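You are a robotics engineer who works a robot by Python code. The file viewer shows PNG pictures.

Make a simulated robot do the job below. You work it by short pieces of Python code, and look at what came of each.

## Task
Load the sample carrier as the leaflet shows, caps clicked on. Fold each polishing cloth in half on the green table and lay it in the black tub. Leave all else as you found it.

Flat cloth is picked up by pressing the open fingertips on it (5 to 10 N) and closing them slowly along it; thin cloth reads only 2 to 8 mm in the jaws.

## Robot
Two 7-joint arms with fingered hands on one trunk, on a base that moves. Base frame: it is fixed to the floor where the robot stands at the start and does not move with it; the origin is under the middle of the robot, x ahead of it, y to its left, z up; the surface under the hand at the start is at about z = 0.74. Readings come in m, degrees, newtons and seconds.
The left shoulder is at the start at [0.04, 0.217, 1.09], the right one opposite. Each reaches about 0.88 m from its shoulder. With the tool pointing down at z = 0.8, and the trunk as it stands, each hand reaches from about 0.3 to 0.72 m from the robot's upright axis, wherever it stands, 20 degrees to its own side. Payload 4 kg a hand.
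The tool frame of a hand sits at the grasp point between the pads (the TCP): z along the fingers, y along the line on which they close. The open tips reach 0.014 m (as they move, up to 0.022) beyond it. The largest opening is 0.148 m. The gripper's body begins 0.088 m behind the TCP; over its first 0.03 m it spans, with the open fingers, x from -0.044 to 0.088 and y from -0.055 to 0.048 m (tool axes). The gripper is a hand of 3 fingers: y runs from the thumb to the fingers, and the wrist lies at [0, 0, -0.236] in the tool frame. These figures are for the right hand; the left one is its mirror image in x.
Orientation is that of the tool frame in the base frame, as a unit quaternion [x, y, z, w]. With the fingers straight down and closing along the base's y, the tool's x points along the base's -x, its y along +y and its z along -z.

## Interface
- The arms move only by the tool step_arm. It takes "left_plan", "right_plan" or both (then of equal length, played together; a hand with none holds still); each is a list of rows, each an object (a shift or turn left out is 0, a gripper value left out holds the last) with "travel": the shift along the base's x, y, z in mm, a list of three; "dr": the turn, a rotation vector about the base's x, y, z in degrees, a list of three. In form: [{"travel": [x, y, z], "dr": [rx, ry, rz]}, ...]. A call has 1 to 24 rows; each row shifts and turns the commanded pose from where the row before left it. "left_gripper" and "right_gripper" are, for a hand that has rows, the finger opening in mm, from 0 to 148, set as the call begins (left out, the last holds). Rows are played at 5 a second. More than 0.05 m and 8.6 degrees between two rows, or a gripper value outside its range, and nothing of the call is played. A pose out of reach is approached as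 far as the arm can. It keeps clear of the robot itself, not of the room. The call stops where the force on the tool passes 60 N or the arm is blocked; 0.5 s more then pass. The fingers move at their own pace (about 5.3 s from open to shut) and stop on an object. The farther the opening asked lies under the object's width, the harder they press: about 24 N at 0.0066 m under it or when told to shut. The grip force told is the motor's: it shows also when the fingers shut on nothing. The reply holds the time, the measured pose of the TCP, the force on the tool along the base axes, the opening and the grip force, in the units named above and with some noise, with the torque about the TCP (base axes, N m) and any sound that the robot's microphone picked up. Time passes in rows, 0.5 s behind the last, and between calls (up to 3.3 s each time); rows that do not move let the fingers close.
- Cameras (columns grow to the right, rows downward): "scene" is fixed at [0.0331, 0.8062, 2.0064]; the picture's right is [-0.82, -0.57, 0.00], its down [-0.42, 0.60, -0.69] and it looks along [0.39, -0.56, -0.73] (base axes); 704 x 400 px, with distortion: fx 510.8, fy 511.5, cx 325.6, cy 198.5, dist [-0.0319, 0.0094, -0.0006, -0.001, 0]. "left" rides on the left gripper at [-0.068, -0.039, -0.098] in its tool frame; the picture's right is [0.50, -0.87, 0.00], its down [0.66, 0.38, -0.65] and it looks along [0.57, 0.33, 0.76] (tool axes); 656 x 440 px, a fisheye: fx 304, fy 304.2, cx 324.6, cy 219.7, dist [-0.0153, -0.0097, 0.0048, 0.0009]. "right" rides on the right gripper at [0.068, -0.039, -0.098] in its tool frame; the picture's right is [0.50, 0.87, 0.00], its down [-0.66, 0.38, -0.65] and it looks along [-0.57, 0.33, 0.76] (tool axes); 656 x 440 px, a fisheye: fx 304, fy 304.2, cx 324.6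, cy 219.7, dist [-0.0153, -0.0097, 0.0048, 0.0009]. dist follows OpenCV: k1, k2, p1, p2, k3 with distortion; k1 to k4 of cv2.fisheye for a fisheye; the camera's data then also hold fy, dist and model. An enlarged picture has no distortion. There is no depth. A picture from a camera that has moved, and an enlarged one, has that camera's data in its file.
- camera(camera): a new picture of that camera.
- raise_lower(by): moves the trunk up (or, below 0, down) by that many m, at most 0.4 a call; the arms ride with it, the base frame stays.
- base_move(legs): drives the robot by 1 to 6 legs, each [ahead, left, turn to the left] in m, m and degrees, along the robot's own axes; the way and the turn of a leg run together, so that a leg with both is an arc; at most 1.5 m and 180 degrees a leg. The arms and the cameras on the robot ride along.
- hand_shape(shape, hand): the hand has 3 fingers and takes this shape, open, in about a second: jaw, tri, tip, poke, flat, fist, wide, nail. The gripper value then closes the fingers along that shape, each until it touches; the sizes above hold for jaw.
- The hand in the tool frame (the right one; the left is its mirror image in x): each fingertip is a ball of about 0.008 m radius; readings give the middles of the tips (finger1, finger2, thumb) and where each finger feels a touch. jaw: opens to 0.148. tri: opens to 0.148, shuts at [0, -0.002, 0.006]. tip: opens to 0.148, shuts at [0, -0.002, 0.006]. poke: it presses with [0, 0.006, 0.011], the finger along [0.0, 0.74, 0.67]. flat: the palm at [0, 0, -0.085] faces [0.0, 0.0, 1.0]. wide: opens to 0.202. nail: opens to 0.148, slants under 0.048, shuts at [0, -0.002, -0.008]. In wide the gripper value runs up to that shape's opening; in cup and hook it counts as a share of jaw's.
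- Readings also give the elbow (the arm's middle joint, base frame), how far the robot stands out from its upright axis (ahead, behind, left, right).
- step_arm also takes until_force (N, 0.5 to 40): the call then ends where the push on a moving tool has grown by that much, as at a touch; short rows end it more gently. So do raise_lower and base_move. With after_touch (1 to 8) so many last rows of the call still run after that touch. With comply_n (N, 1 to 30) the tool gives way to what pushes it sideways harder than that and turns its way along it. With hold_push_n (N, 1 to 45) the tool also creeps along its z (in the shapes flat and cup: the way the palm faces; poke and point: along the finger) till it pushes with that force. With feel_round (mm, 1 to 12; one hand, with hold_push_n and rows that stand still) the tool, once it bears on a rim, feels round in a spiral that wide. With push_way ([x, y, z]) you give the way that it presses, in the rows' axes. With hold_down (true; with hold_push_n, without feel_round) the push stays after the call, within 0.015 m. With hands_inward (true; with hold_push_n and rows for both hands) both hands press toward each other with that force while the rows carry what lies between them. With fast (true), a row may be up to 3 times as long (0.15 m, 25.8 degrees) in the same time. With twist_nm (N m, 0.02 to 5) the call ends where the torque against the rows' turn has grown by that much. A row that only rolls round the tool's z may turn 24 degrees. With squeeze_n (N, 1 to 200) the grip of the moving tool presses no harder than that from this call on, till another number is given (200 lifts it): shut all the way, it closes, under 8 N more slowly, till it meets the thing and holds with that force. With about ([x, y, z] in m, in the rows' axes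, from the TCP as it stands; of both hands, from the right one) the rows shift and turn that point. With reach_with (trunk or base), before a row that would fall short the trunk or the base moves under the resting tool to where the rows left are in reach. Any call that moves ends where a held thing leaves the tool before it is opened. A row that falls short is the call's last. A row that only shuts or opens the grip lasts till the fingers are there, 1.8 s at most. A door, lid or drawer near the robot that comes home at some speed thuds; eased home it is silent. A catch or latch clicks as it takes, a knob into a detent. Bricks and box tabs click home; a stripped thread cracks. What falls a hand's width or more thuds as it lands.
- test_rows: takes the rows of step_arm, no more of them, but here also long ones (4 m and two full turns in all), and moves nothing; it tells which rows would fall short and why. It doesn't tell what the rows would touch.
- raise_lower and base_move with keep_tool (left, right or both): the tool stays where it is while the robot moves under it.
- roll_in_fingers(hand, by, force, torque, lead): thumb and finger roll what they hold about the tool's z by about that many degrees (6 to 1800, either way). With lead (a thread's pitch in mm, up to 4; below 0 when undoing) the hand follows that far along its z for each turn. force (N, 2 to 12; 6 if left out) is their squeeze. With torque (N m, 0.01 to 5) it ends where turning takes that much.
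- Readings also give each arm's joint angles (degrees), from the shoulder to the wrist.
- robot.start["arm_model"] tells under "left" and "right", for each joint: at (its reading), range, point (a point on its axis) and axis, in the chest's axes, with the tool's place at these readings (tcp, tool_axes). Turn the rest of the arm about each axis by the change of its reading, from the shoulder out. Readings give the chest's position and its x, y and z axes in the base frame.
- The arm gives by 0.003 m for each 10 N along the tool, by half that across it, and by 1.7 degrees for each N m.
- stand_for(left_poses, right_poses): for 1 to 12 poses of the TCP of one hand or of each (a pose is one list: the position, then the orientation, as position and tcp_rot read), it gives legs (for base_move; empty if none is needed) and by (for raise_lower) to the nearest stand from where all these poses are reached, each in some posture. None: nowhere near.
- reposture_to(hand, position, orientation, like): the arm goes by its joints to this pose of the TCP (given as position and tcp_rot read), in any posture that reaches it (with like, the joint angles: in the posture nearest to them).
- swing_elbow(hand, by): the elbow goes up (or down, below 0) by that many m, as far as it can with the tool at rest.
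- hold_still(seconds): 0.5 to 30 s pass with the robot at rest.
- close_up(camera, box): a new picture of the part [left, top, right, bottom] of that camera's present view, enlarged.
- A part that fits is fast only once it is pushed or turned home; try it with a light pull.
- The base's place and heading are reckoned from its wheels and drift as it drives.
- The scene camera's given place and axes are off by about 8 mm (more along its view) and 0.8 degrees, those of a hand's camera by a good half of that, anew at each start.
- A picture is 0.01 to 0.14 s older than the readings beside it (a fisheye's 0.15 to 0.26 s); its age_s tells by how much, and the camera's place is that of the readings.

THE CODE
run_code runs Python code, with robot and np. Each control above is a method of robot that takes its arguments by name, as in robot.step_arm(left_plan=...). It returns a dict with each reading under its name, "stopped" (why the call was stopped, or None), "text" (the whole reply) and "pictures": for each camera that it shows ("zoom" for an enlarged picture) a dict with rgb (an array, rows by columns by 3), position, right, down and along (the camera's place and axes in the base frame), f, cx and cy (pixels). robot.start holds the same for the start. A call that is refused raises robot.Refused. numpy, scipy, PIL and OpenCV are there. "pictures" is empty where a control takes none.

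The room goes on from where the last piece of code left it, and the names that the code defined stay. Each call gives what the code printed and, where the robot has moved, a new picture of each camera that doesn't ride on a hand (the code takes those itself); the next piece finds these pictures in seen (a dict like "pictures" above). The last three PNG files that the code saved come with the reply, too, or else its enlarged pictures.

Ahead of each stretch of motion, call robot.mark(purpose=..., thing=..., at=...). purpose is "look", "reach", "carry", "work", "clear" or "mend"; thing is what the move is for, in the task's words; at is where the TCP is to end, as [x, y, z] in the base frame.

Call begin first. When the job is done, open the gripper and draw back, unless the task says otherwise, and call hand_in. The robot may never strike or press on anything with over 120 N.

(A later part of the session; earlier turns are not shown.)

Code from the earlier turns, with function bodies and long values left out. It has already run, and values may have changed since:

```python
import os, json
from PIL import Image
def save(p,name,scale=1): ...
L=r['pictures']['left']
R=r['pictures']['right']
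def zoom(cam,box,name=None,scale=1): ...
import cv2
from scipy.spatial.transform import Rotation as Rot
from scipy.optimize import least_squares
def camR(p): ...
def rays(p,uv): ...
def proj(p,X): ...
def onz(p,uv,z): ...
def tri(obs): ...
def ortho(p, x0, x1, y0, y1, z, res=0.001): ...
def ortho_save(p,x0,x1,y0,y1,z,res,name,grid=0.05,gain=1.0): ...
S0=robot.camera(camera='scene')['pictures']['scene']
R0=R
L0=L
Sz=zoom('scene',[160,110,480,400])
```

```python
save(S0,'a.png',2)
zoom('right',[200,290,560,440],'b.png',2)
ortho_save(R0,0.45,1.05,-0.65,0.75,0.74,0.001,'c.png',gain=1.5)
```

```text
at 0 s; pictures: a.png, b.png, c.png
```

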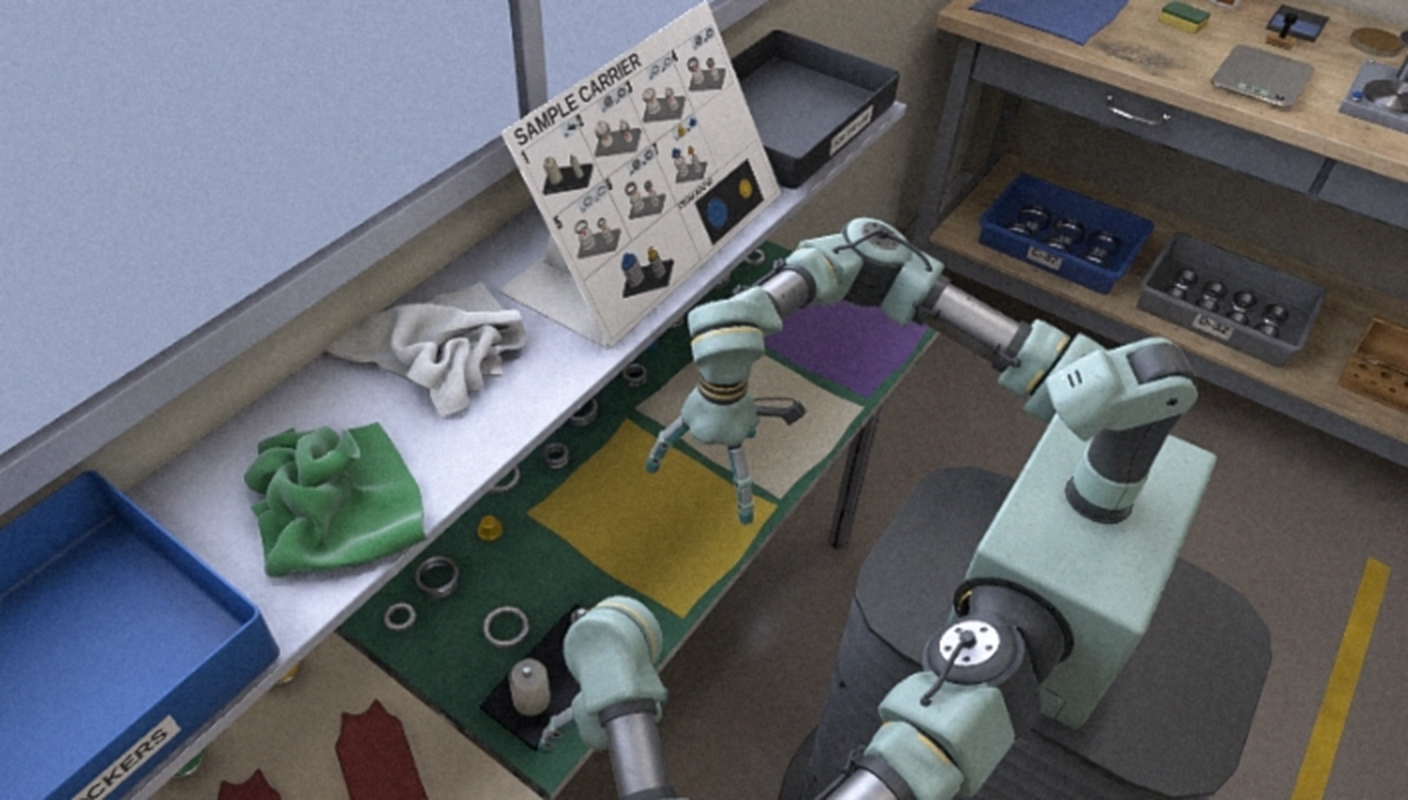

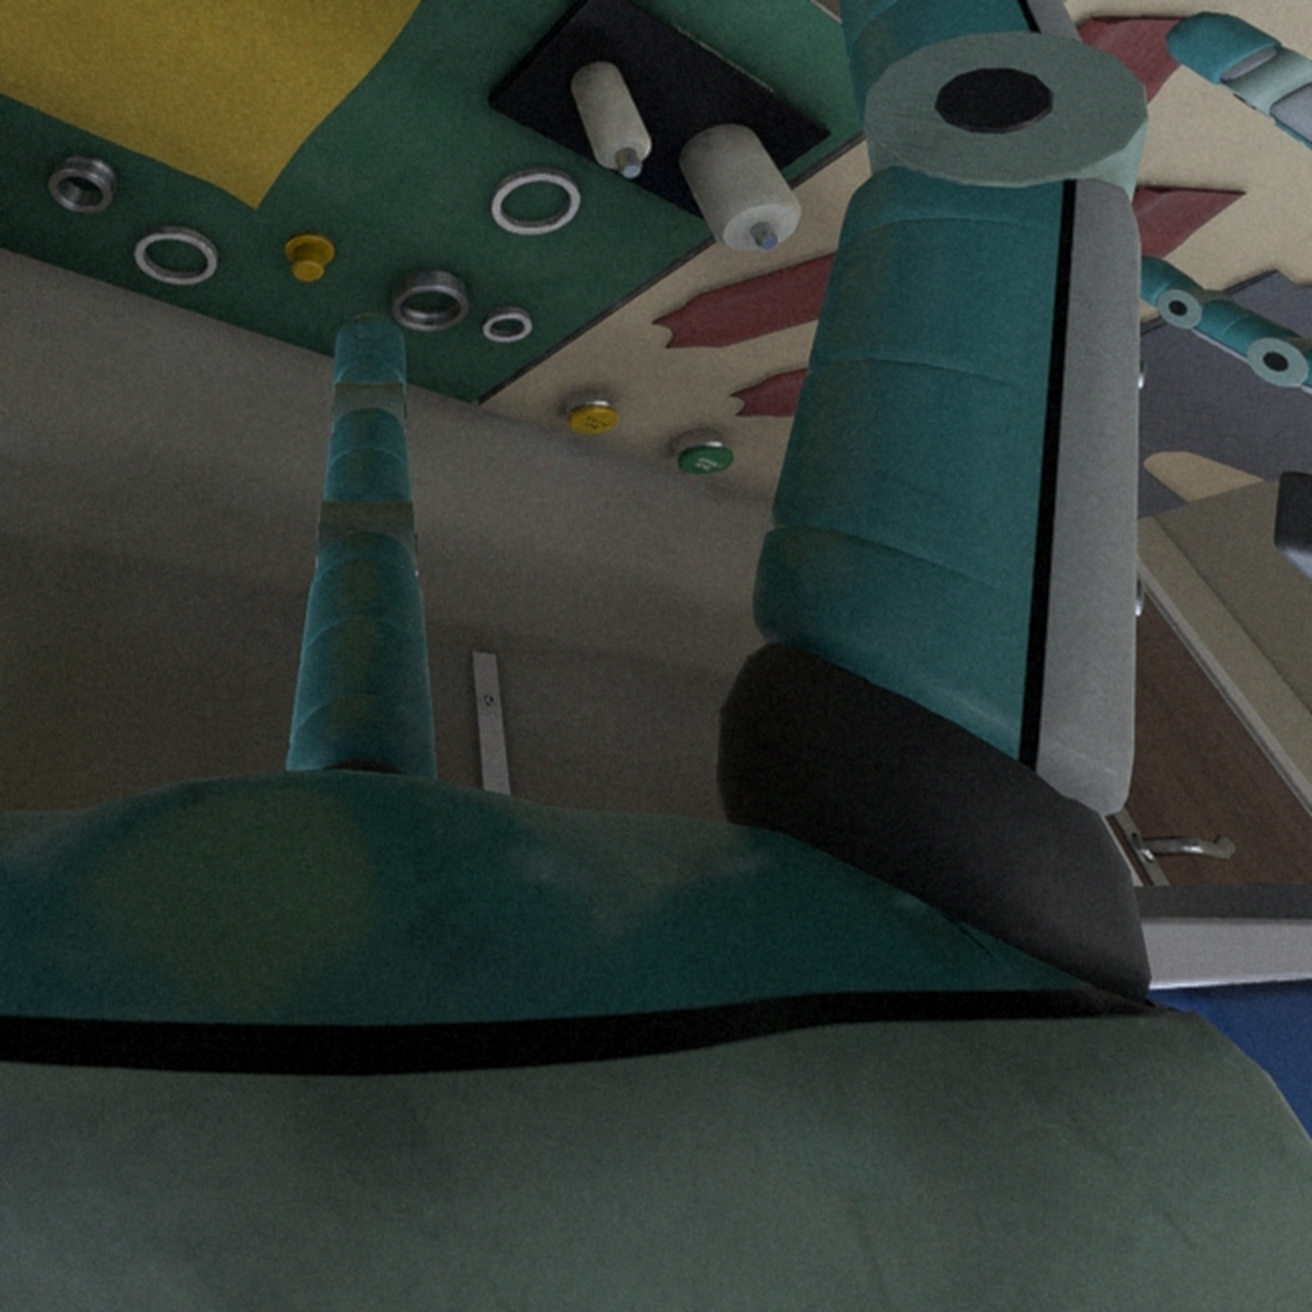

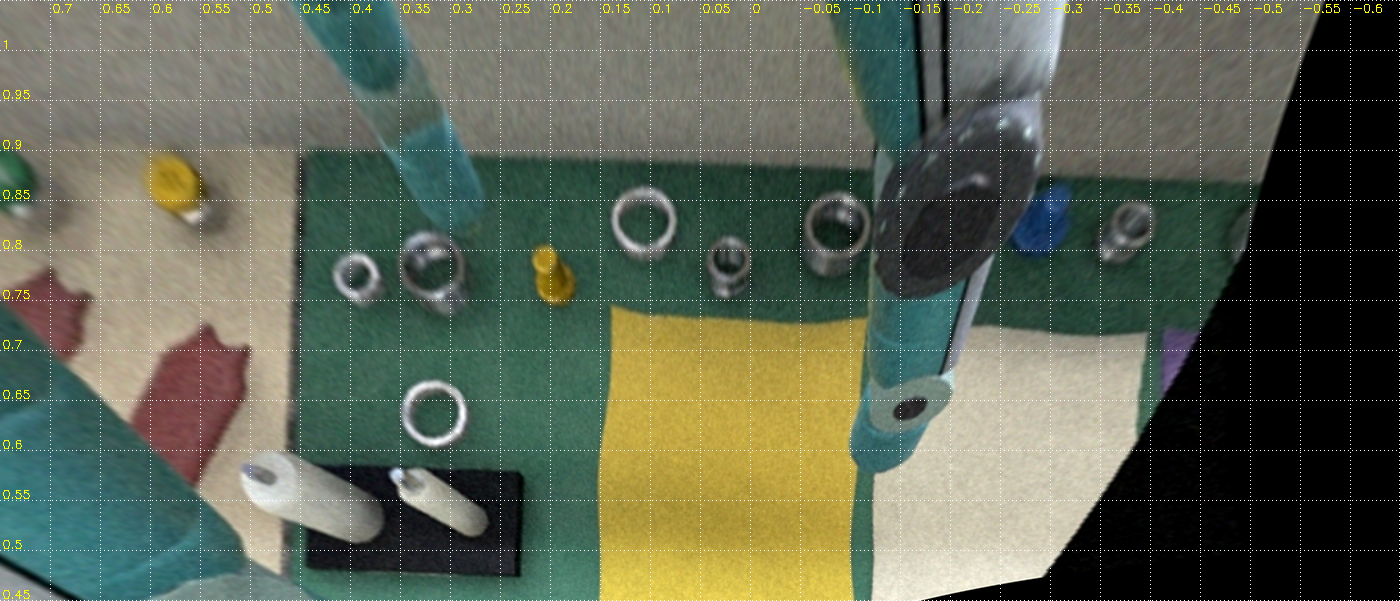

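```python
def onplane(p,uv,n,d0):
    d=rays(p,uv); o=np.array(p['position']); t=(d0-o@n)/(d@n); return o+d*t[:,None]
yaw=np.radians(-2.1)
ex=np.array([np.cos(yaw),np.sin(yaw),0]); ey=np.array([-np.sin(yaw),np.cos(yaw),0]); ez=np.array([0,0,1.])
dw=np.array([0.885,0,0])@ex
print('shelf back',onplane(S0,np.array([[135,490],[320,362],[520,215]])/2,ex,dw))
Z1=zoom('right',[200,290,560,440])
for name,uv in [('top',[[1160,986],[1305,980]]),('bottom',[[1150,920],[1305,920]]),('under end',[[1150,885],[1305,885]])]:
    d=rays(Z1,np.array(uv)/2); print(name,d, d@ex, d[:,2]/(d@ex))
d=rays(S0,np.array([[280,665],[430,535],[640,352],[905,105]])/2); print(d, d[:,2]/(d@ex))
print('bracket',onplane(Z1,np.array([[485,653],[496,793]])/2,ex,dw))
```

```text
shelf back [[ 0.9057  0.5632  1.1136]
 [ 0.896   0.3003  1.1062]
 [ 0.8823 -0.0727  1.1111]]
top [[0.4099 0.9116 0.0308]
 [0.3317 0.943  0.0262]] [0.3762 0.2969] [0.0818 0.0882]
bottom [[ 0.3951  0.9186 -0.0015]
 [ 0.3117  0.9502 -0.0013]] [0.3612 0.2766] [-0.004  -0.0048]
under end [[ 0.3836  0.9233 -0.0194]
 [ 0.2993  0.954  -0.018 ]] [0.3495 0.2642] [-0.0556 -0.0682]
[[ 0.5317 -0.1779 -0.828 ]
 [ 0.4993 -0.3457 -0.7945]
 [ 0.4212 -0.5811 -0.6963]
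 [ 0.2895 -0.8187 -0.4959]] [-1.5396 -1.5529 -1.5745 -1.5531]
bracket [[0.9008 0.4317 0.9499]
 [0.9007 0.4291 1.029 ]]
at 0 s; pictures: 018_zoom.png
```

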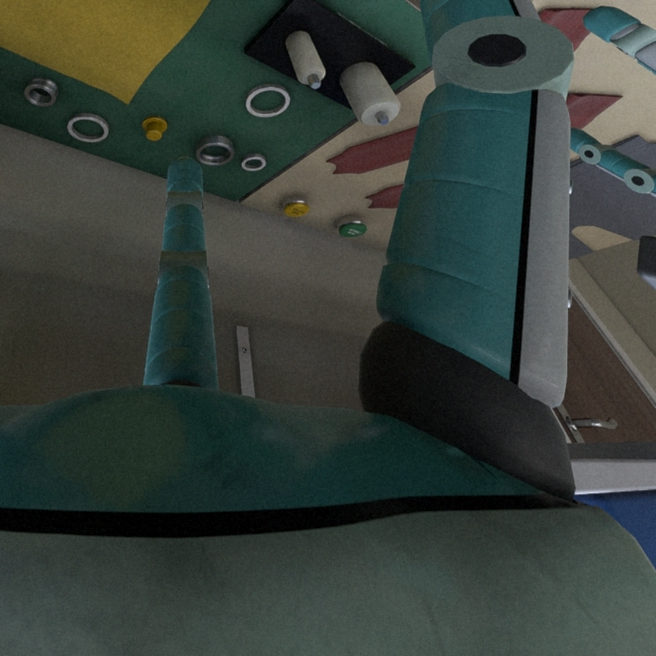

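```python
AM=robot.start['arm_model']
def fk(hand,q,chest_p=None,chest_R=None):
    m=AM[hand]; P=[np.array(p,float) for p in m['point']]+[np.array(m['tcp'],float)]
    A=[np.array(a,float)/np.linalg.norm(a) for a in m['axis']]; T=np.array(m['tool_axes'],float).T
    Rc=np.eye(3); tc=np.zeros(3); Po=[];Ao=[];Rs=[]
    for i in range(7):
        Po.append(Rc@P[i]+tc); Ao.append(Rc@A[i])
        Ri=Rot.from_rotvec(A[i]*np.radians(q[i]-m['at'][i])).as_matrix()
        tc=tc+Rc@(P[i]-Ri@P[i]); Rc=Rc@Ri; Rs.append((Rc.copy(),tc.copy()))
    Po.append(Rc@P[7]+tc); To=Rc@T
    Po=np.array(Po); Ao=np.array(Ao)
    if chest_p is not None:
        Po=Po@chest_R.T+chest_p; Ao=Ao@chest_R.T; To=chest_R@To
    return Po,Ao,To
def chest(st): return np.array(st['chest position']),np.array(st['chest axes']).T
st=robot.start
for h in ['left','right']:
    P,A,T=fk(h,st[h+'_joint angles'],*chest(st)); print(h,'\n',P,'\n',A, st[h+'_position'])
def overlay(z,st,name,sc=2):
    im=np.array(Image.fromarray(z['rgb']).resize((z['rgb'].shape[1]*sc,z['rgb'].shape[0]*sc),Image.LANCZOS)).copy()
    for h in ['left','right']:
        P,A,T=fk(h,st[h+'_joint angles'],*chest(st))
        uv=(proj(z,P)+0.5)*sc
        for a,b in zip(uv[:-1],uv[1:]): cv2.line(im,tuple(map(int,a)),tuple(map(int,b)),(255,0,0),1)
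        for u in uv: cv2.circle(im,tuple(map(int,u)),4,(255,0,0),-1)
        W=P[5]; dist=(W-z['position'])@z['along']
        for r in (0.04,0.06,0.08): cv2.circle(im,tuple(map(int,uv[5])),int(r/dist*z['f']*sc),(255,255,0),1)
        a=(proj(z,[W-0.06*A[5],W+0.06*A[5]])+.5)*sc; cv2.line(im,tuple(map(int,a[0])),tuple(map(int,a[1])),(0,0,255),2); cv2.circle(im,tuple(map(int,a[0])),5,(0,0,255),-1)
    Image.fromarray(im).save(name)
z=zoom('scene',[310,100,480,270]); overlay(z,st,'a.png')
z=zoom('scene',[250,285,380,400]); overlay(z,st,'b.png')
zoom('right',[560,230,656,400],'c.png',2)
```

```text
left 
 [[0.04   0.1465 1.0904]
 [0.04   0.2166 1.0904]
 [0.0564 0.3246 1.0817]
 [0.1238 0.5726 1.0681]
 [0.2081 0.5379 1.0906]
 [0.3454 0.4159 1.1347]
 [0.3455 0.4159 1.0797]
 [0.3461 0.4161 0.899 ]] 
 [[-0.     -1.      0.    ]
 [ 0.4694 -0.0001  0.883 ]
 [-0.1502 -0.9854  0.0798]
 [ 0.2133 -0.1112 -0.9707]
 [-0.7267  0.646  -0.2336]
 [-0.0831  0.8617  0.5006]
 [-0.0032 -0.0007  1.    ]] [0.3496, 0.4183, 0.8959]
right 
 [[ 0.04   -0.1464  1.0904]
 [ 0.04   -0.2165  1.0904]
 [ 0.1468 -0.2207  1.1145]
 [ 0.3962 -0.2008  1.1754]
 [ 0.4309 -0.1163  1.1967]
 [ 0.4425  0.0694  1.2285]
 [ 0.4427  0.0695  1.1735]
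 [ 0.4432  0.0699  0.9929]] 
 [[-0.     -1.      0.    ]
 [ 0.2199  0.0001 -0.9755]
 [ 0.9748 -0.0384  0.2197]
 [-0.2231 -0.1512  0.963 ]
 [ 0.0617  0.9837  0.1688]
 [-0.5918  0.6315 -0.501 ]
 [ 0.0031  0.0016 -1.    ]] [0.447, 0.0719, 0.9902]
at 0 s; pictures: a.png, b.png, c.png
```

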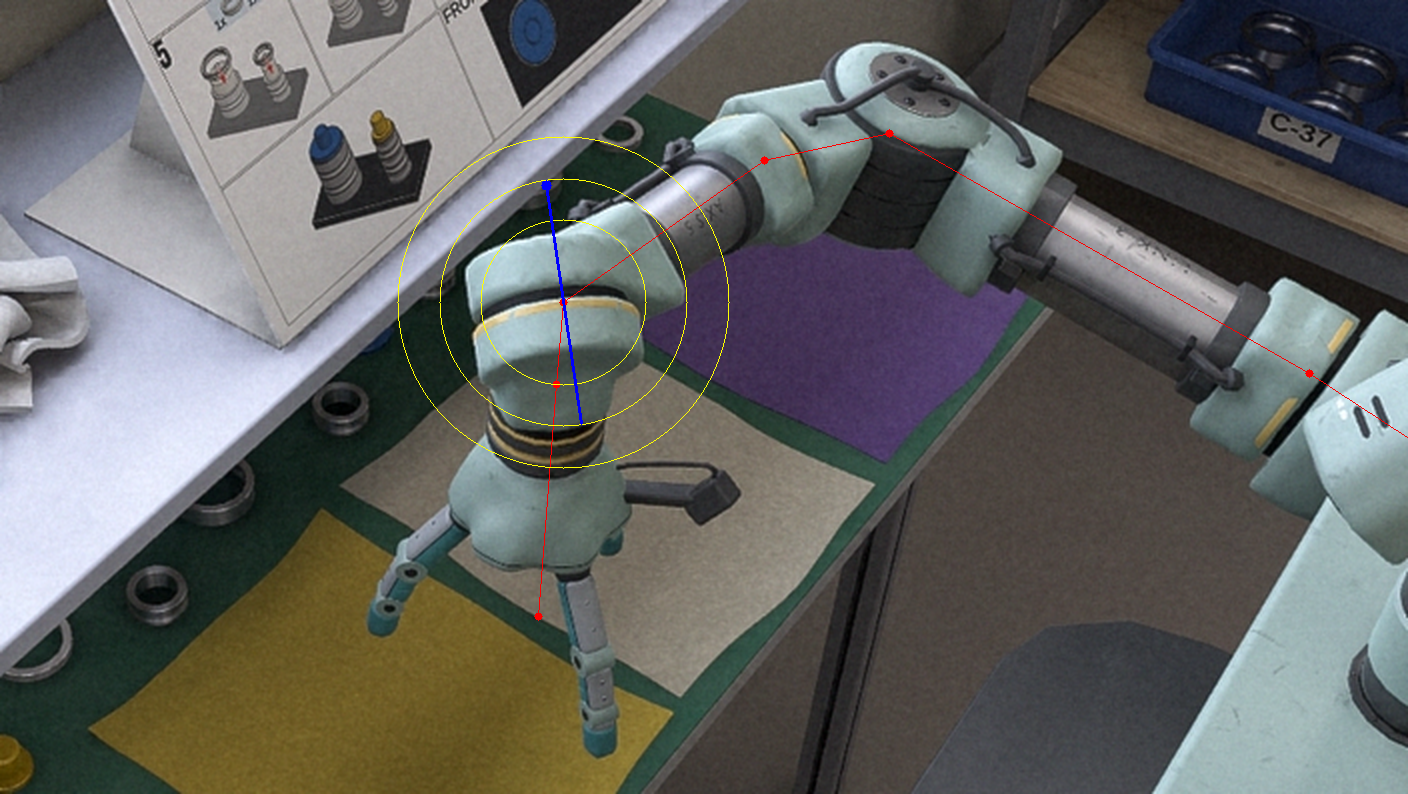

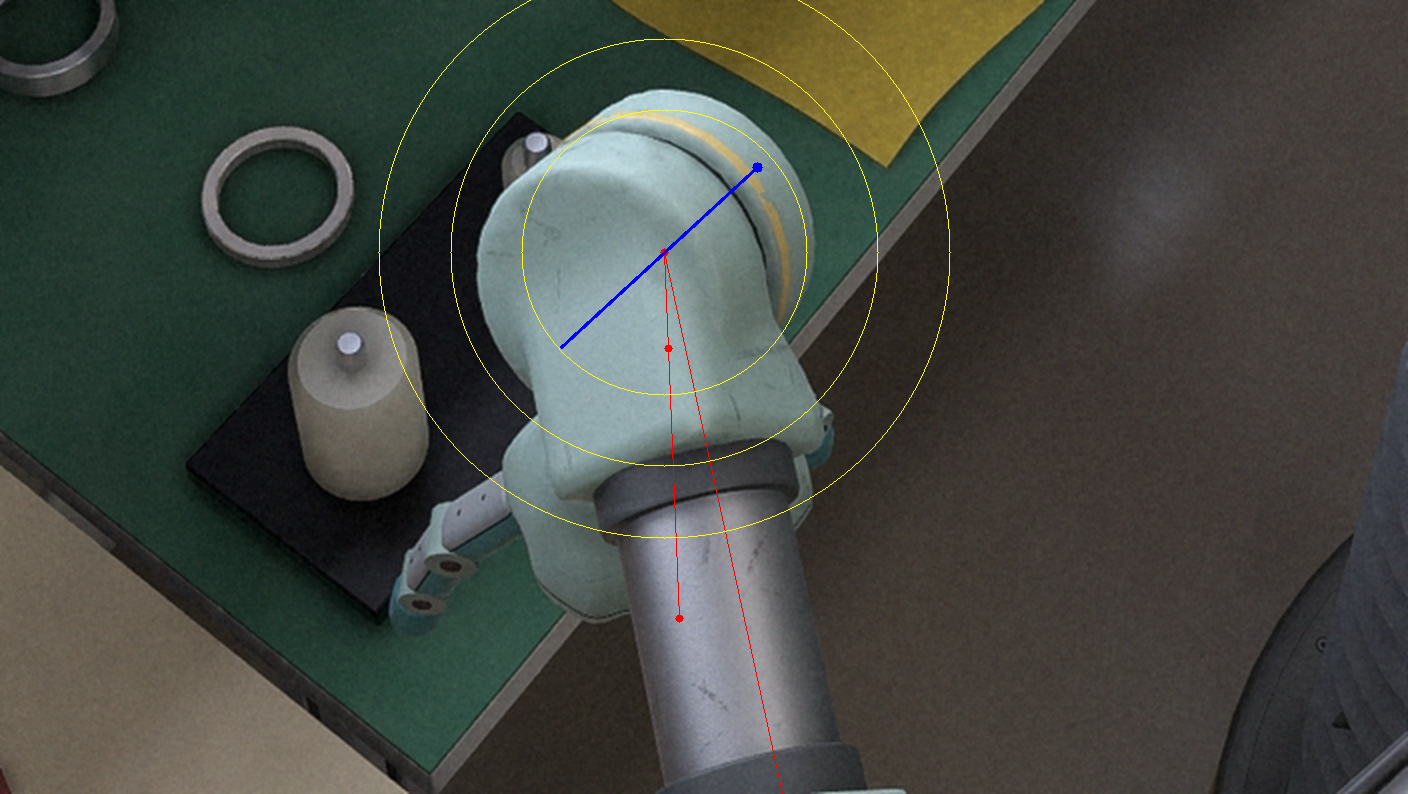

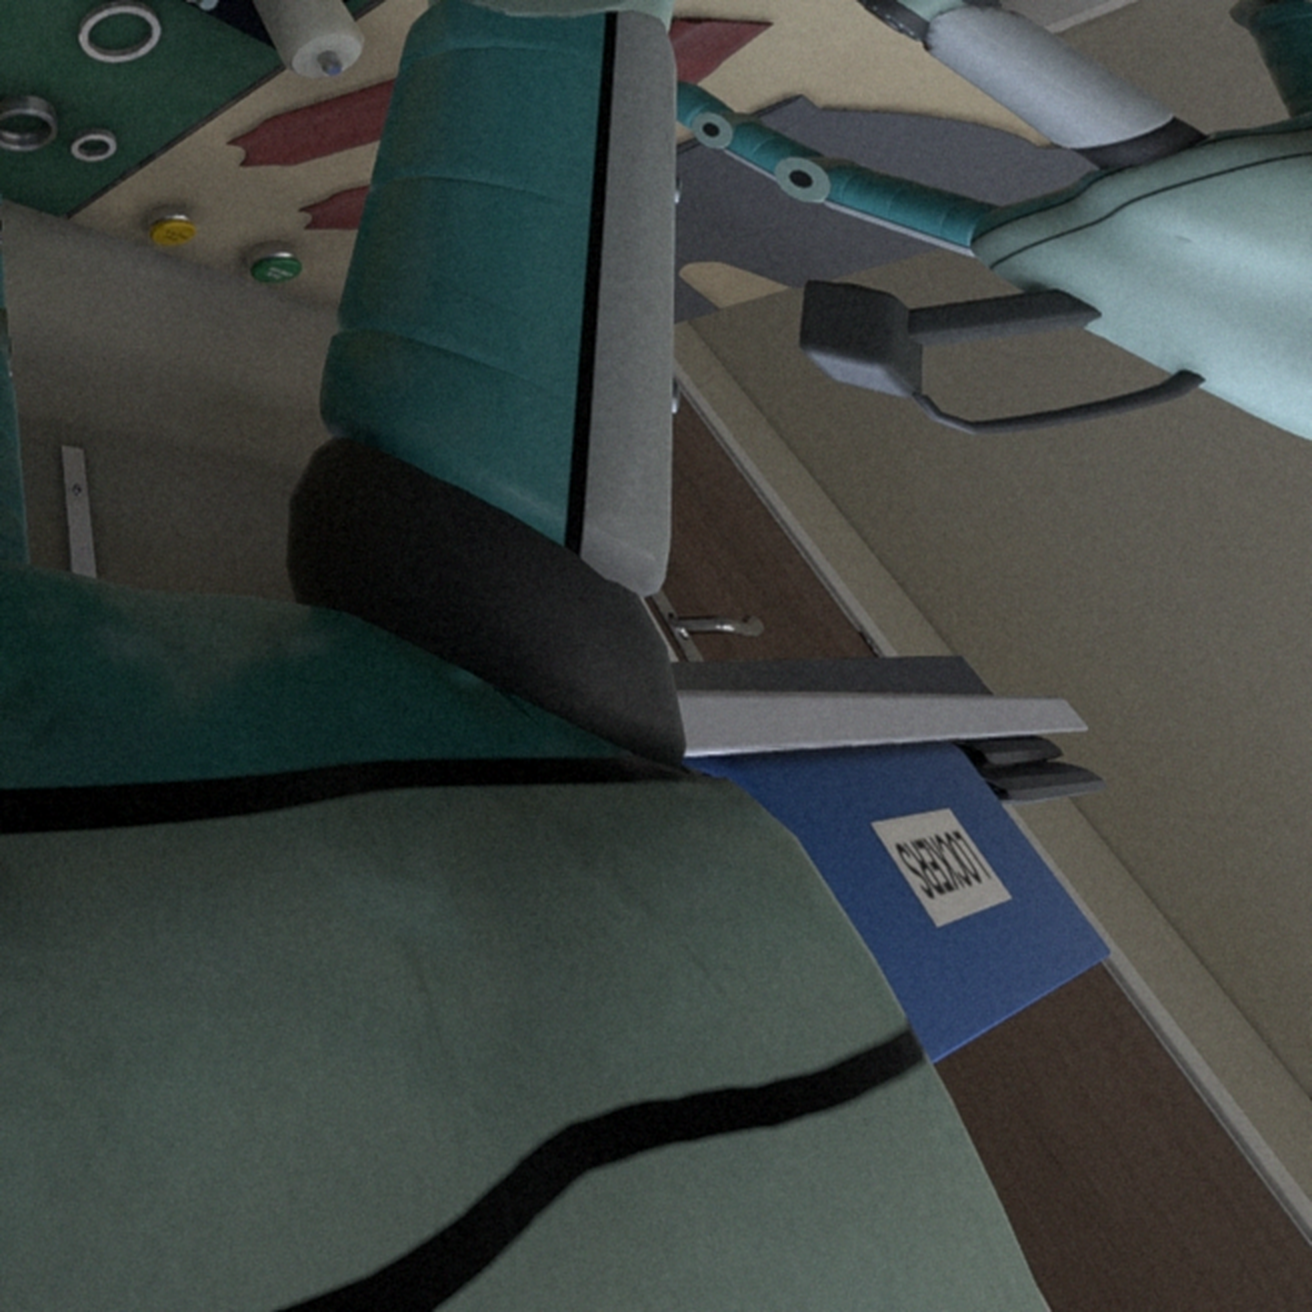

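```python
for zz,nm in [(0.70,'a.png'),(0.0,'b.png')]:
    ortho_save(S0,-0.4,0.8,-0.9,0.5,zz,0.0012,nm,grid=0.1,gain=1.8)
ortho_save(L0,-0.4,0.8,-0.6,0.9,0.0,0.0012,'c.png',grid=0.1,gain=1.3)
```

```text
at 0 s; pictures: a.png, b.png, c.png
```

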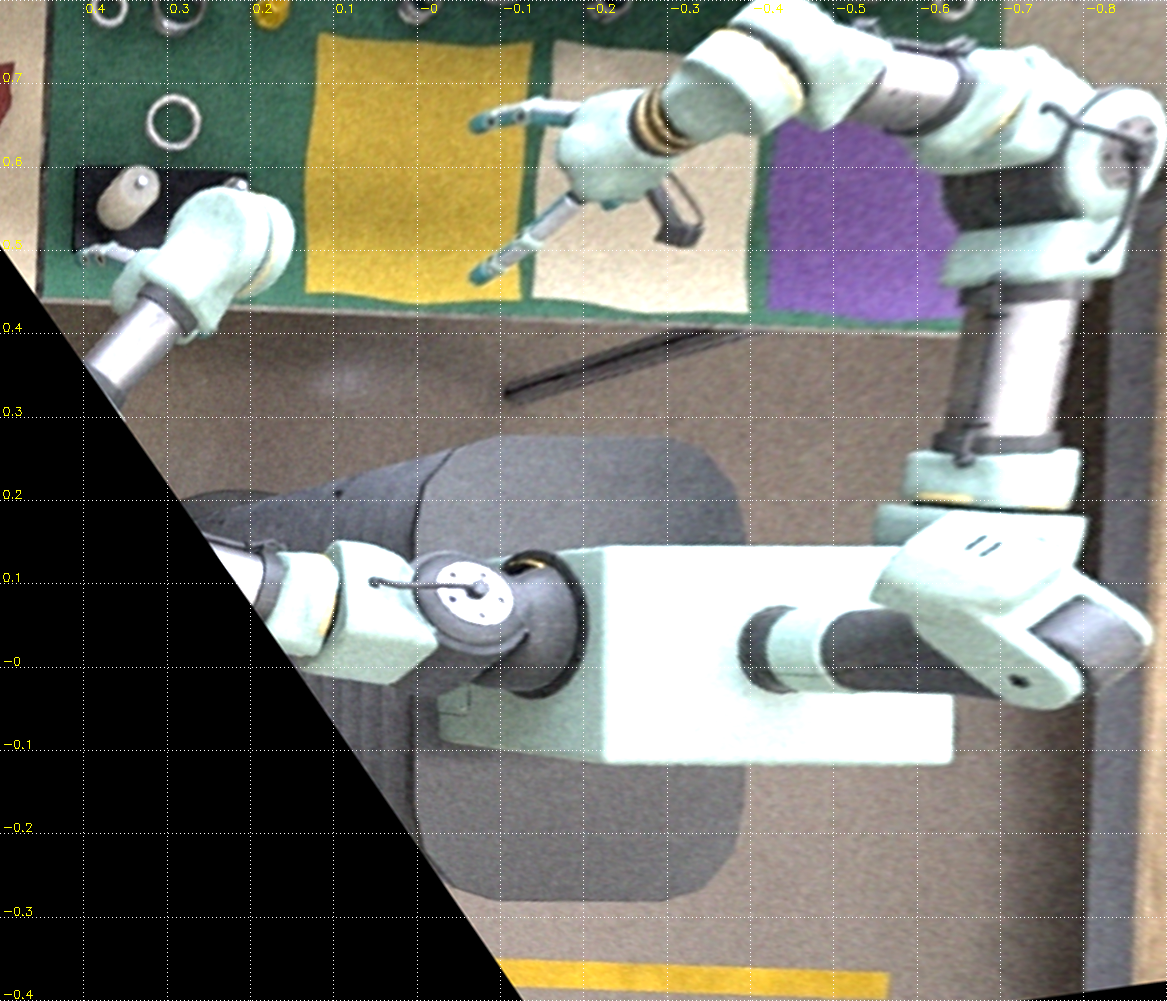

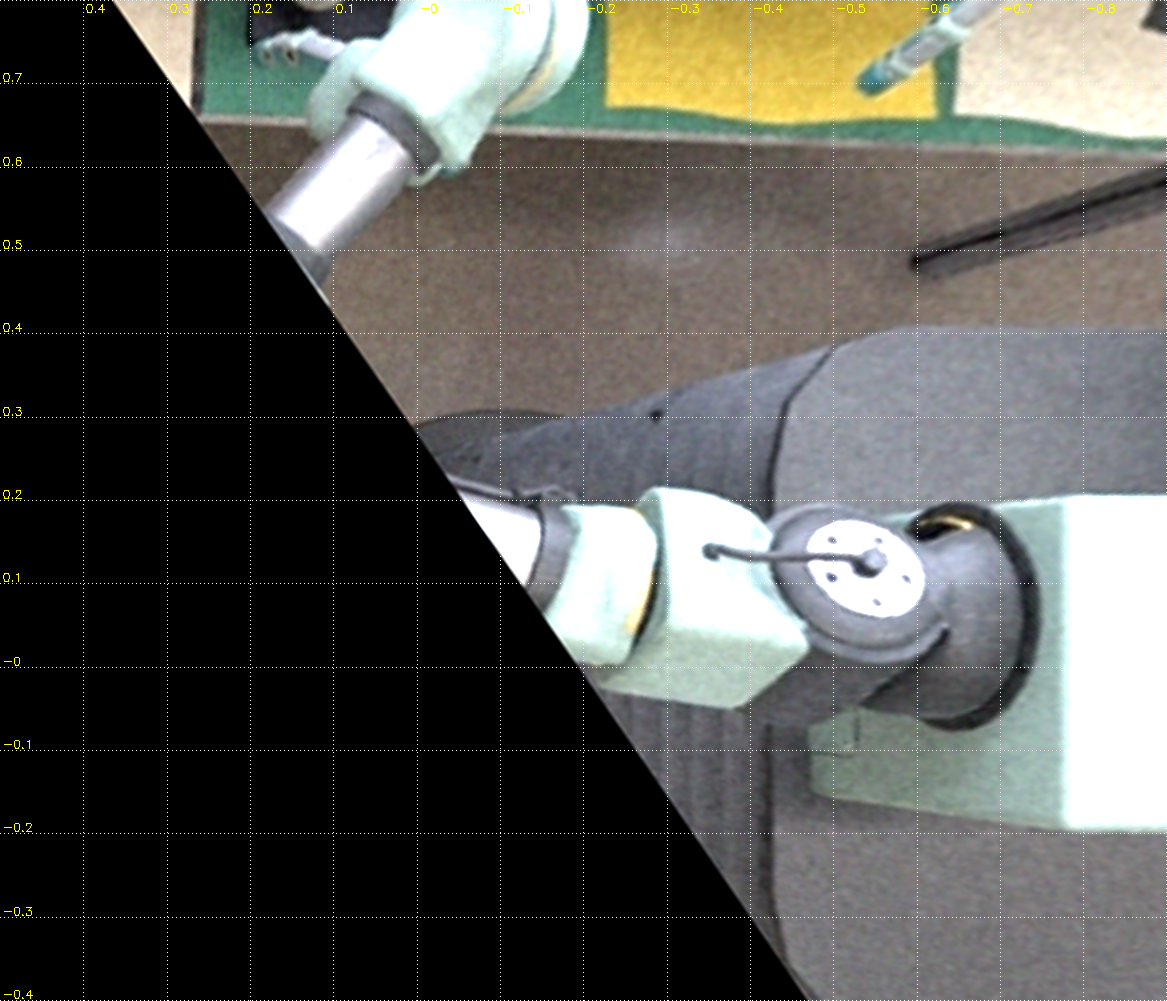

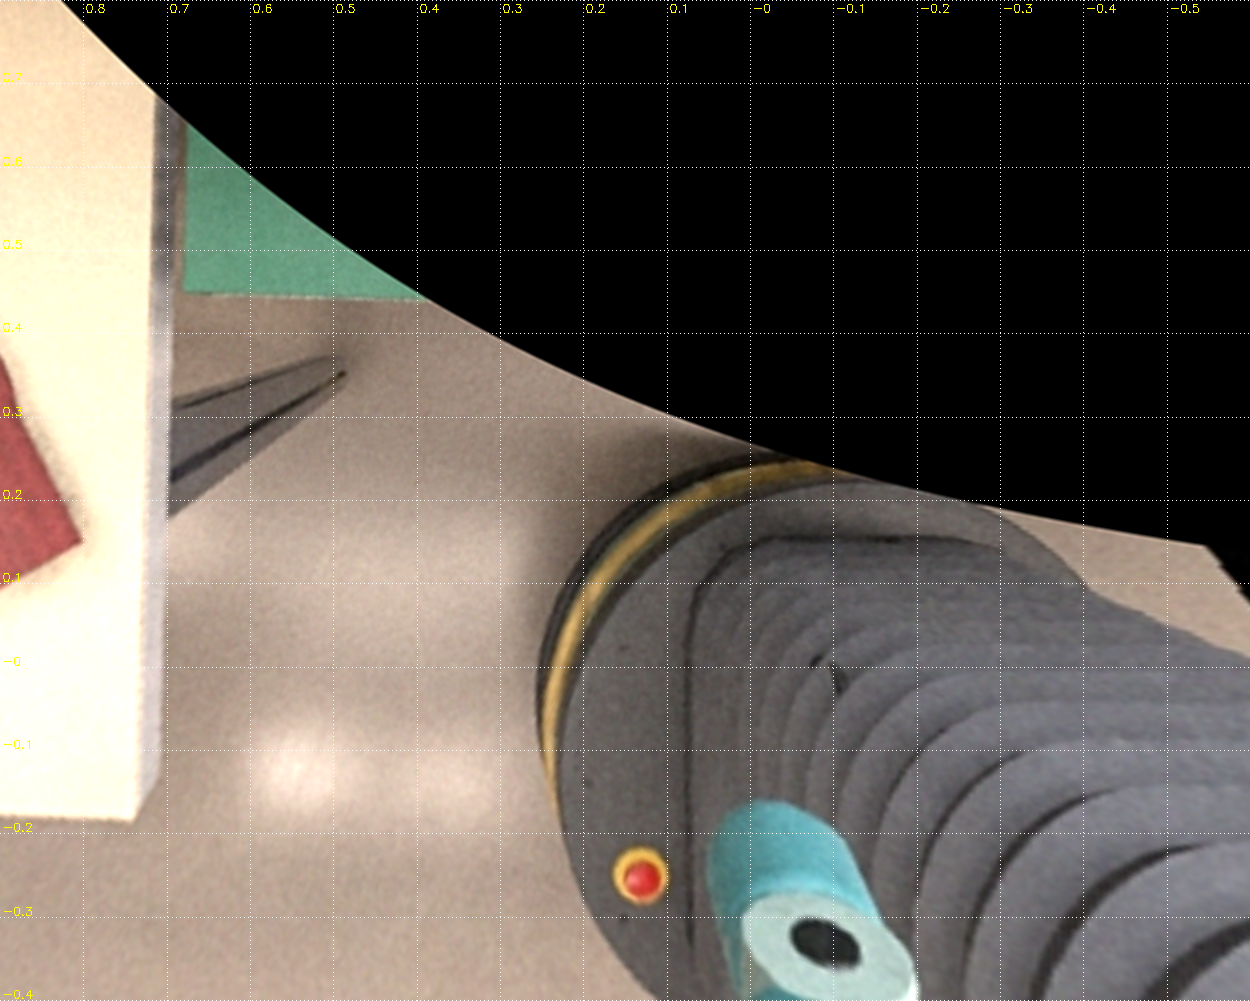

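```python
Zc=zoom('right',[370,150,510,275],'a.png',2)
Zd=zoom('right',[280,245,400,320],'b.png',2)
Ze=zoom('right',[120,200,270,300],'c.png',2)
for z in (Zc,Zd,Ze): print({k:v for k,v in z.items() if k!='rgb'})
```

```text
{'position': array([0.3794, 0.0326, 1.0877]), 'right': array([-0.4991,  0.8665,  0.0002]), 'down': array([0.656 , 0.3778, 0.6535]), 'along': array([ 0.5662,  0.3263, -0.757 ]), 'f': 1148.9, 'cx': -173.1, 'cy': 361.2, 'age_s': 0.23}
{'position': array([0.3794, 0.0326, 1.0877]), 'right': array([-0.4991,  0.8665,  0.0002]), 'down': array([0.656 , 0.3778, 0.6535]), 'along': array([ 0.5662,  0.3263, -0.757 ]), 'f': 1570.4, 'cx': 241.2, 'cy': -13.1, 'age_s': 0.23}
{'position': array([0.3794, 0.0326, 1.0877]), 'right': array([-0.4991,  0.8665,  0.0002]), 'down': array([0.656 , 0.3778, 0.6535]), 'along': array([ 0.5662,  0.3263, -0.757 ]), 'f': 1006.4, 'cx': 838.8, 'cy': 202.4, 'age_s': 0.23}
at 0 s; pictures: a.png, b.png, c.png
```

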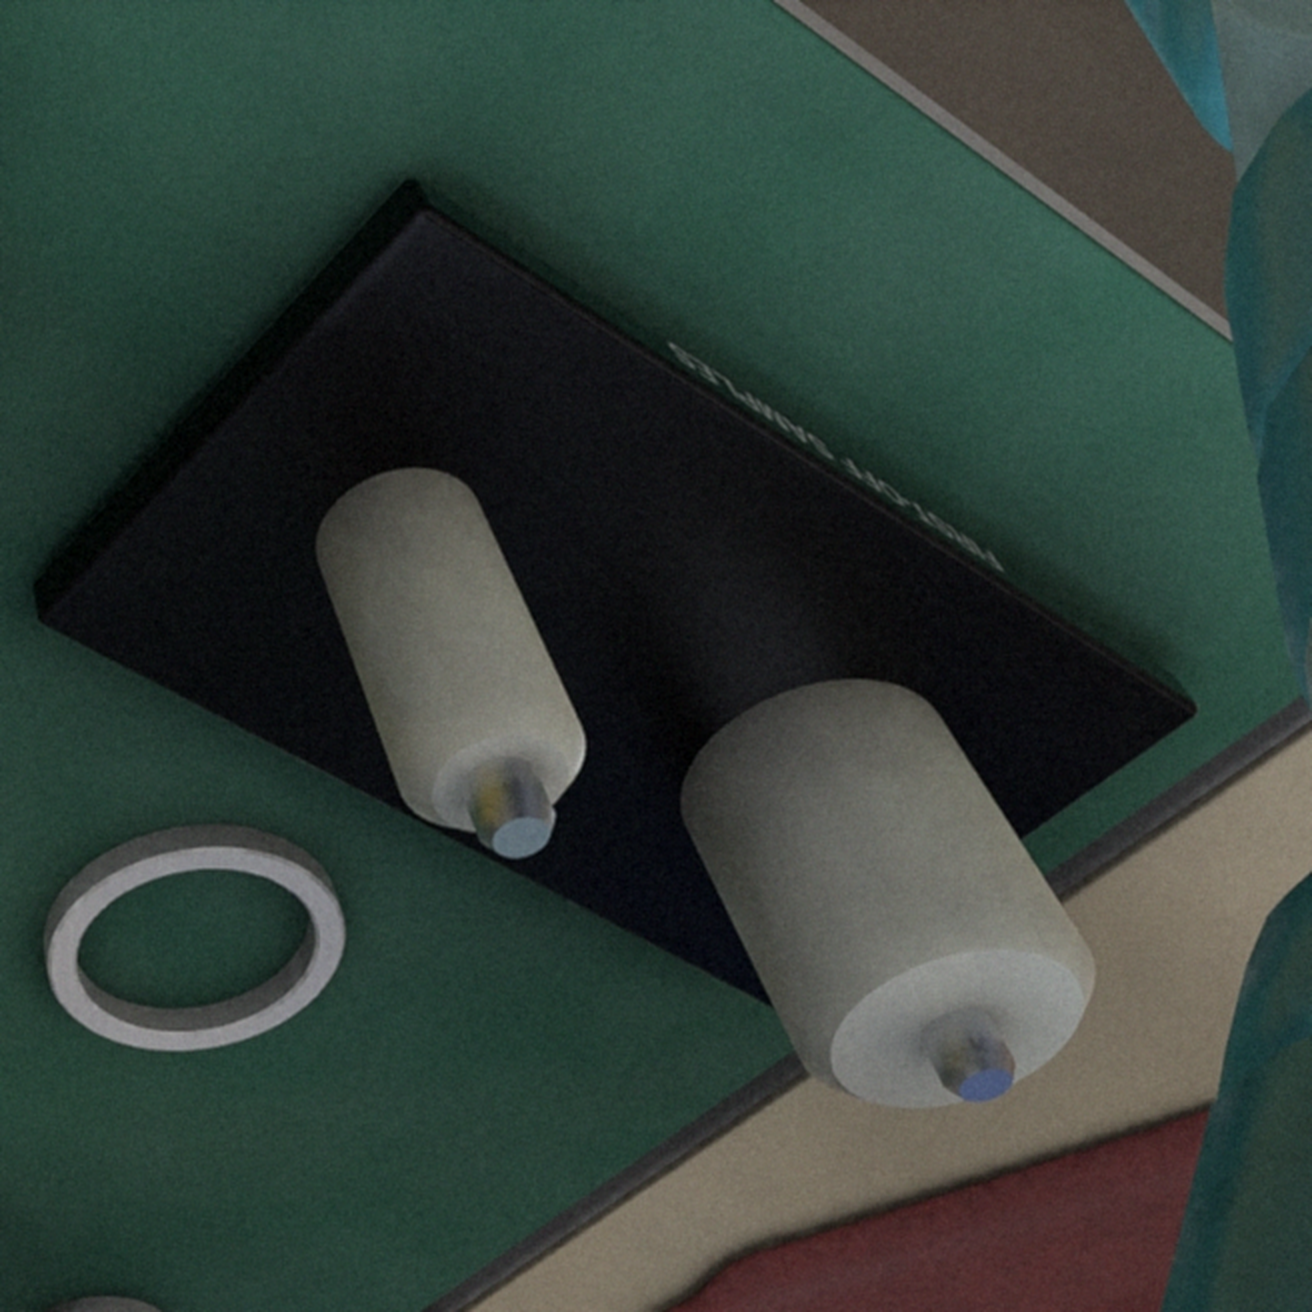

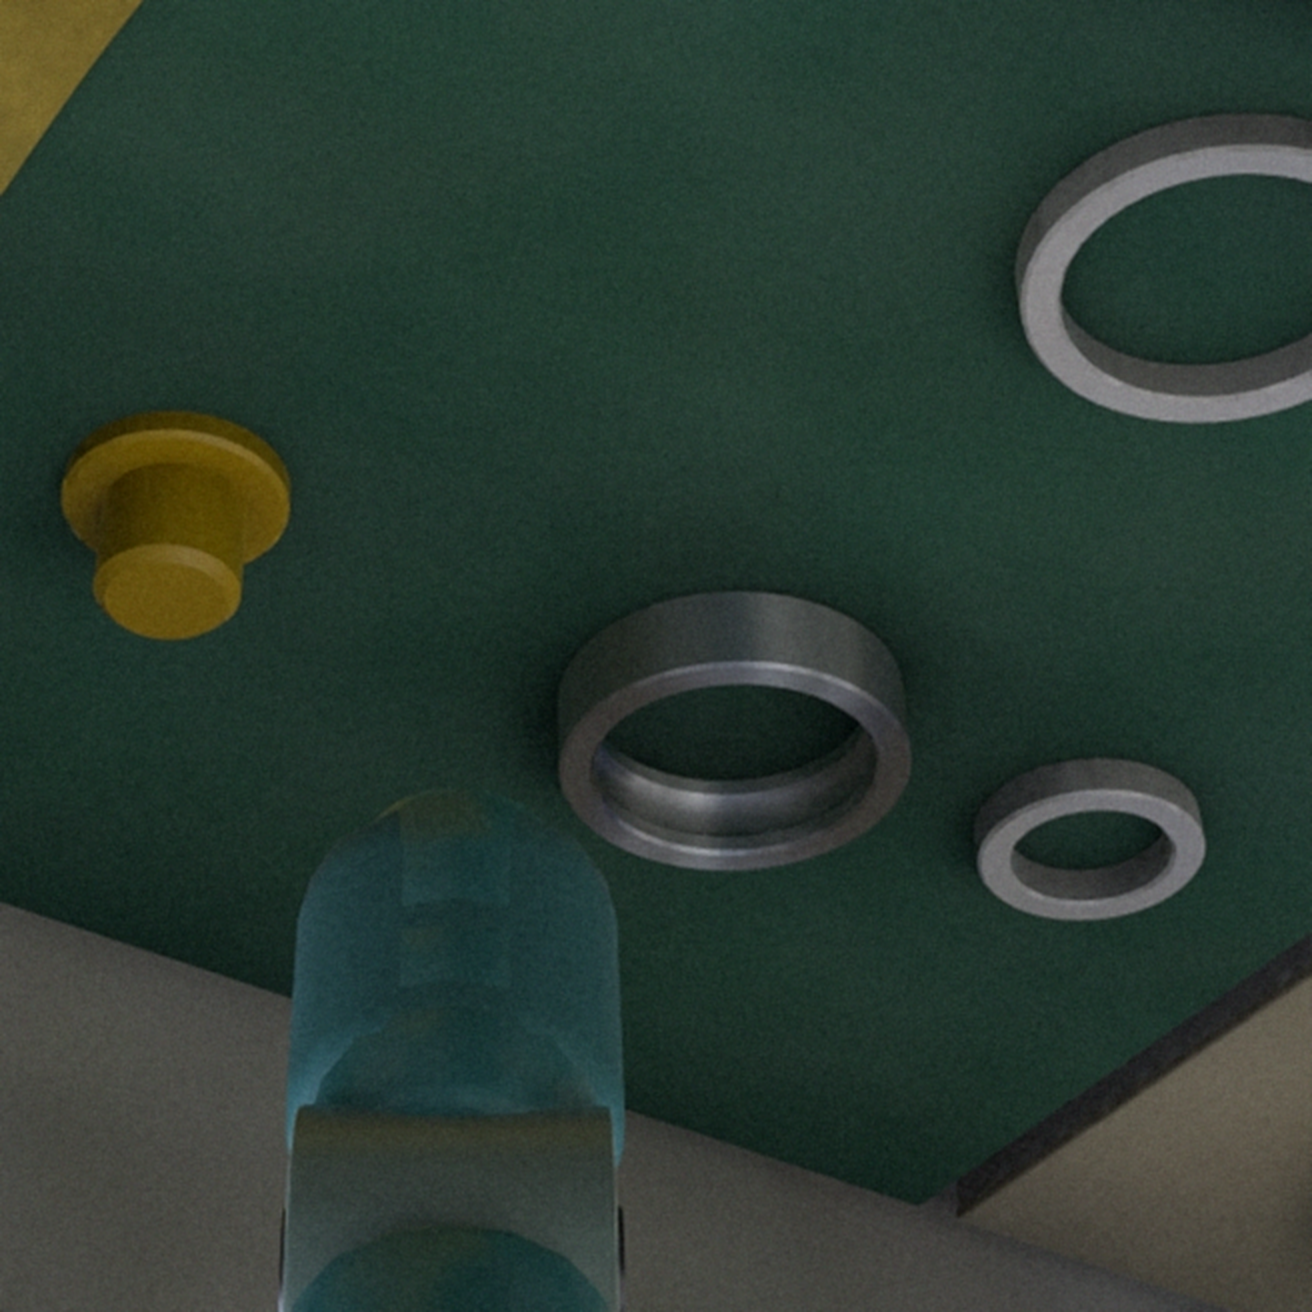

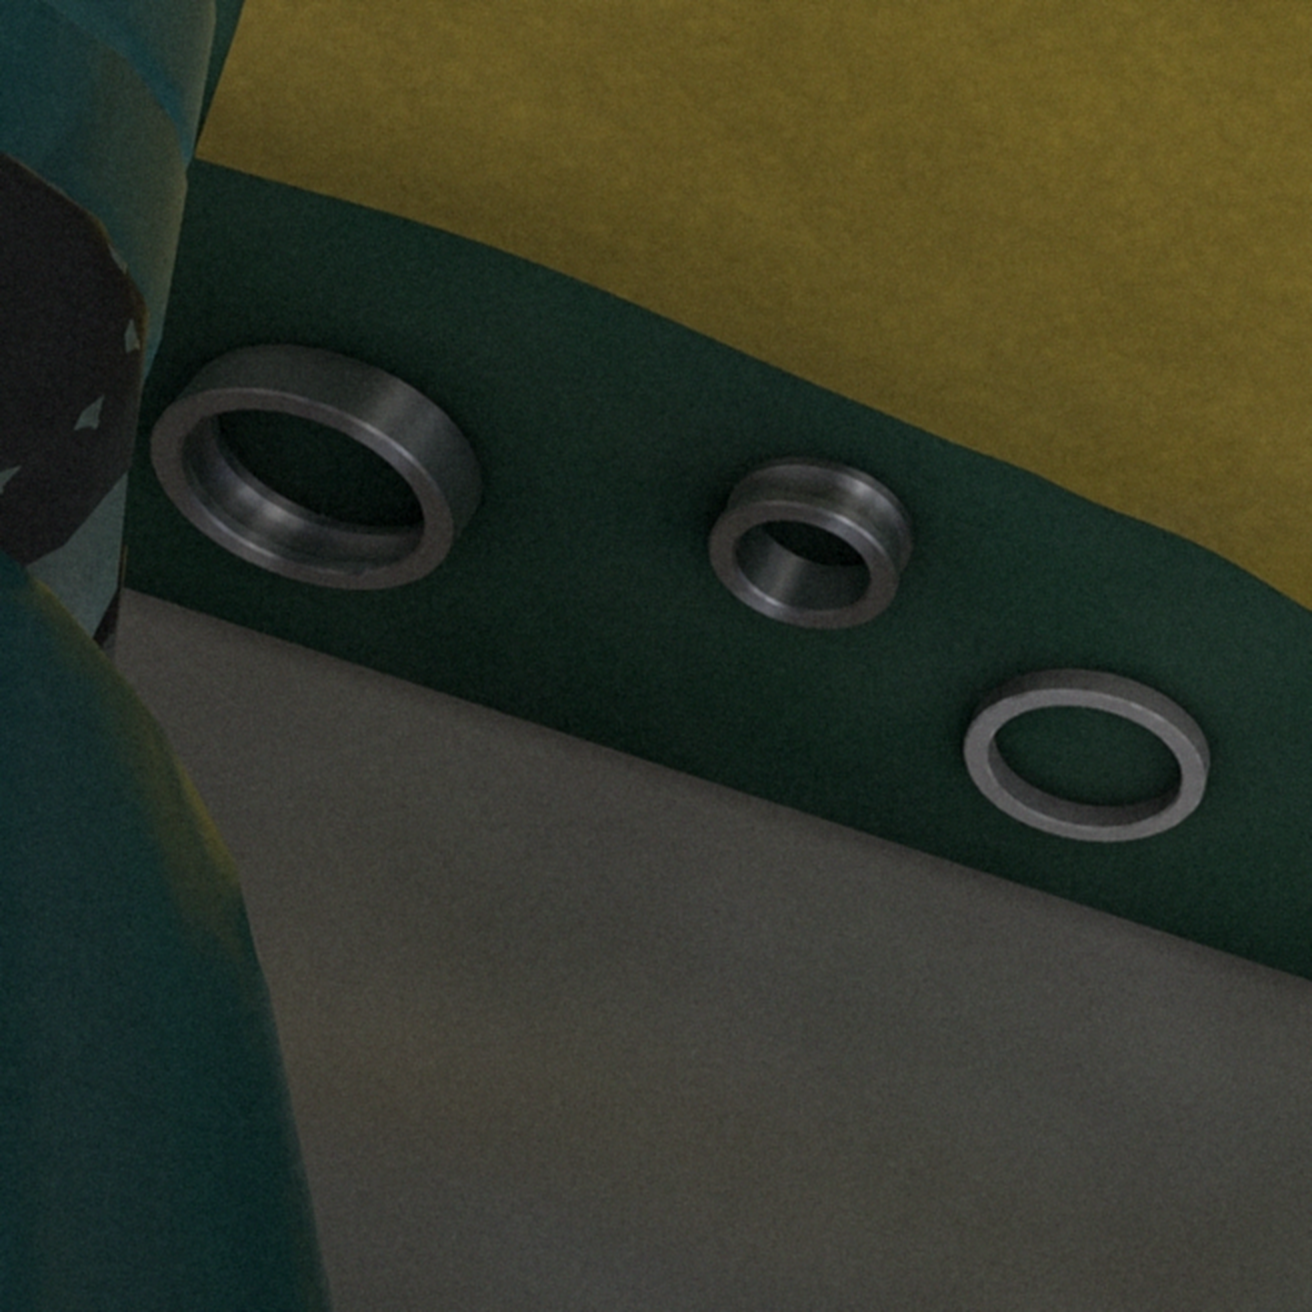

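```python
def circfit(P):
    P=np.array(P)[:,:2]; A=np.c_[2*P,np.ones(len(P))]; s=np.linalg.lstsq(A,(P**2).sum(1),rcond=None)[0]; r=np.sqrt(s[2]+s[0]**2+s[1]**2)
    return s[:2],r,np.std(np.linalg.norm(P-s[:2],axis=1)-r)
def px(uv,sc=2): return (np.array(uv,float)+0.5)/sc-0.5
def cyl(p,top,bot,zb=0.74,inner=None):
    def res(v):
        return np.r_[np.linalg.norm(onz(p,px(top),zb+v[3])[:,:2]-v[:2],axis=1)-v[2], np.linalg.norm(onz(p,px(bot),zb)[:,:2]-v[:2],axis=1)-v[2]]
    c,r,_=circfit(onz(p,px(top),zb+0.01)); s=least_squares(res,[*c,r,0.01])
    out=dict(c=s.x[:2],D=2*s.x[2],h=s.x[3],rms=np.std(s.fun))
    if inner is not None: out['d']=2*circfit(onz(p,px(inner),zb+s.x[3]))[1]
    return out
print('L spacer',cyl(Zc,[[48,970],[75,903],[210,846],[310,876],[345,940],[290,1013],[170,1050],[85,1030]],[[210,823],[110,850],[300,848]],inner=[[79,965],[120,897],[215,867],[300,900],[315,937],[270,1000],[175,1030],[105,1012]]))
print('L steel',cyl(Zd,[[560,770],[620,690],[735,661],[850,686],[911,765],[850,842],[735,870],[615,842]],[[735,590],[620,617],[850,617]],inner=[[594,768],[650,705],[738,686],[830,706],[878,768],[825,829],[735,848],[640,828]]))
print('S spacer',cyl(Zd,[[978,865],[1020,807],[1100,789],[1170,804],[1205,845],[1165,901],[1080,919],[1010,903]],[[1100,758],[1020,775],[1165,773]],inner=[[1012,862],[1050,819],[1100,811],[1155,824],[1173,848],[1140,887],[1080,898],[1030,887]]))
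print('S steel',cyl(Ze,[[709,550],[735,509],[790,500],[865,526],[898,580],[870,620],[815,628],[740,600]],[[810,456],[760,467],[885,485]],inner=[[734,553],[755,526],[795,521],[850,542],[872,578],[850,604],[815,608],[755,587]]))
print('Y cap',cyl(Zd,[[63,497],[100,448],[175,429],[255,448],[290,497],[265,550],[85,545]],[[175,411],[100,432],[250,431]]))
Ss=zoom('scene',[240,310,300,370],'a.png',2)
Sy=zoom('scene',[185,250,275,330],'b.png',2)
```

```text
L spacer {'c': array([0.6329, 0.3122]), 'D': np.float64(0.06276973184147987), 'h': np.float64(0.006980430880583327), 'rms': np.float64(0.00037570902241919996), 'd': np.float64(0.04997820277148783)}
L steel {'c': array([0.7682, 0.3087]), 'D': np.float64(0.06264444823231459), 'h': np.float64(0.015442324750288478), 'rms': np.float64(0.0003160065715831014), 'd': np.float64(0.049682383598122715)}
S spacer {'c': array([0.7679, 0.3892]), 'D': np.float64(0.042834441981386896), 'h': np.float64(0.0068116207678806445), 'rms': np.float64(0.00037608142597297375), 'd': np.float64(0.029625511095669736)}
S steel {'c': array([0.7741, 0.0234]), 'D': np.float64(0.042976176874132535), 'h': np.float64(0.014617777629877062), 'rms': np.float64(0.0003239868173646618), 'd': np.float64(0.03019997872977812)}
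Y cap {'c': array([0.7652, 0.1953]), 'D': np.float64(0.038543669765499326), 'h': np.float64(0.0036377862729724715), 'rms': np.float64(0.00039232376101141163)}
at 0 s; pictures: a.png, b.png
```

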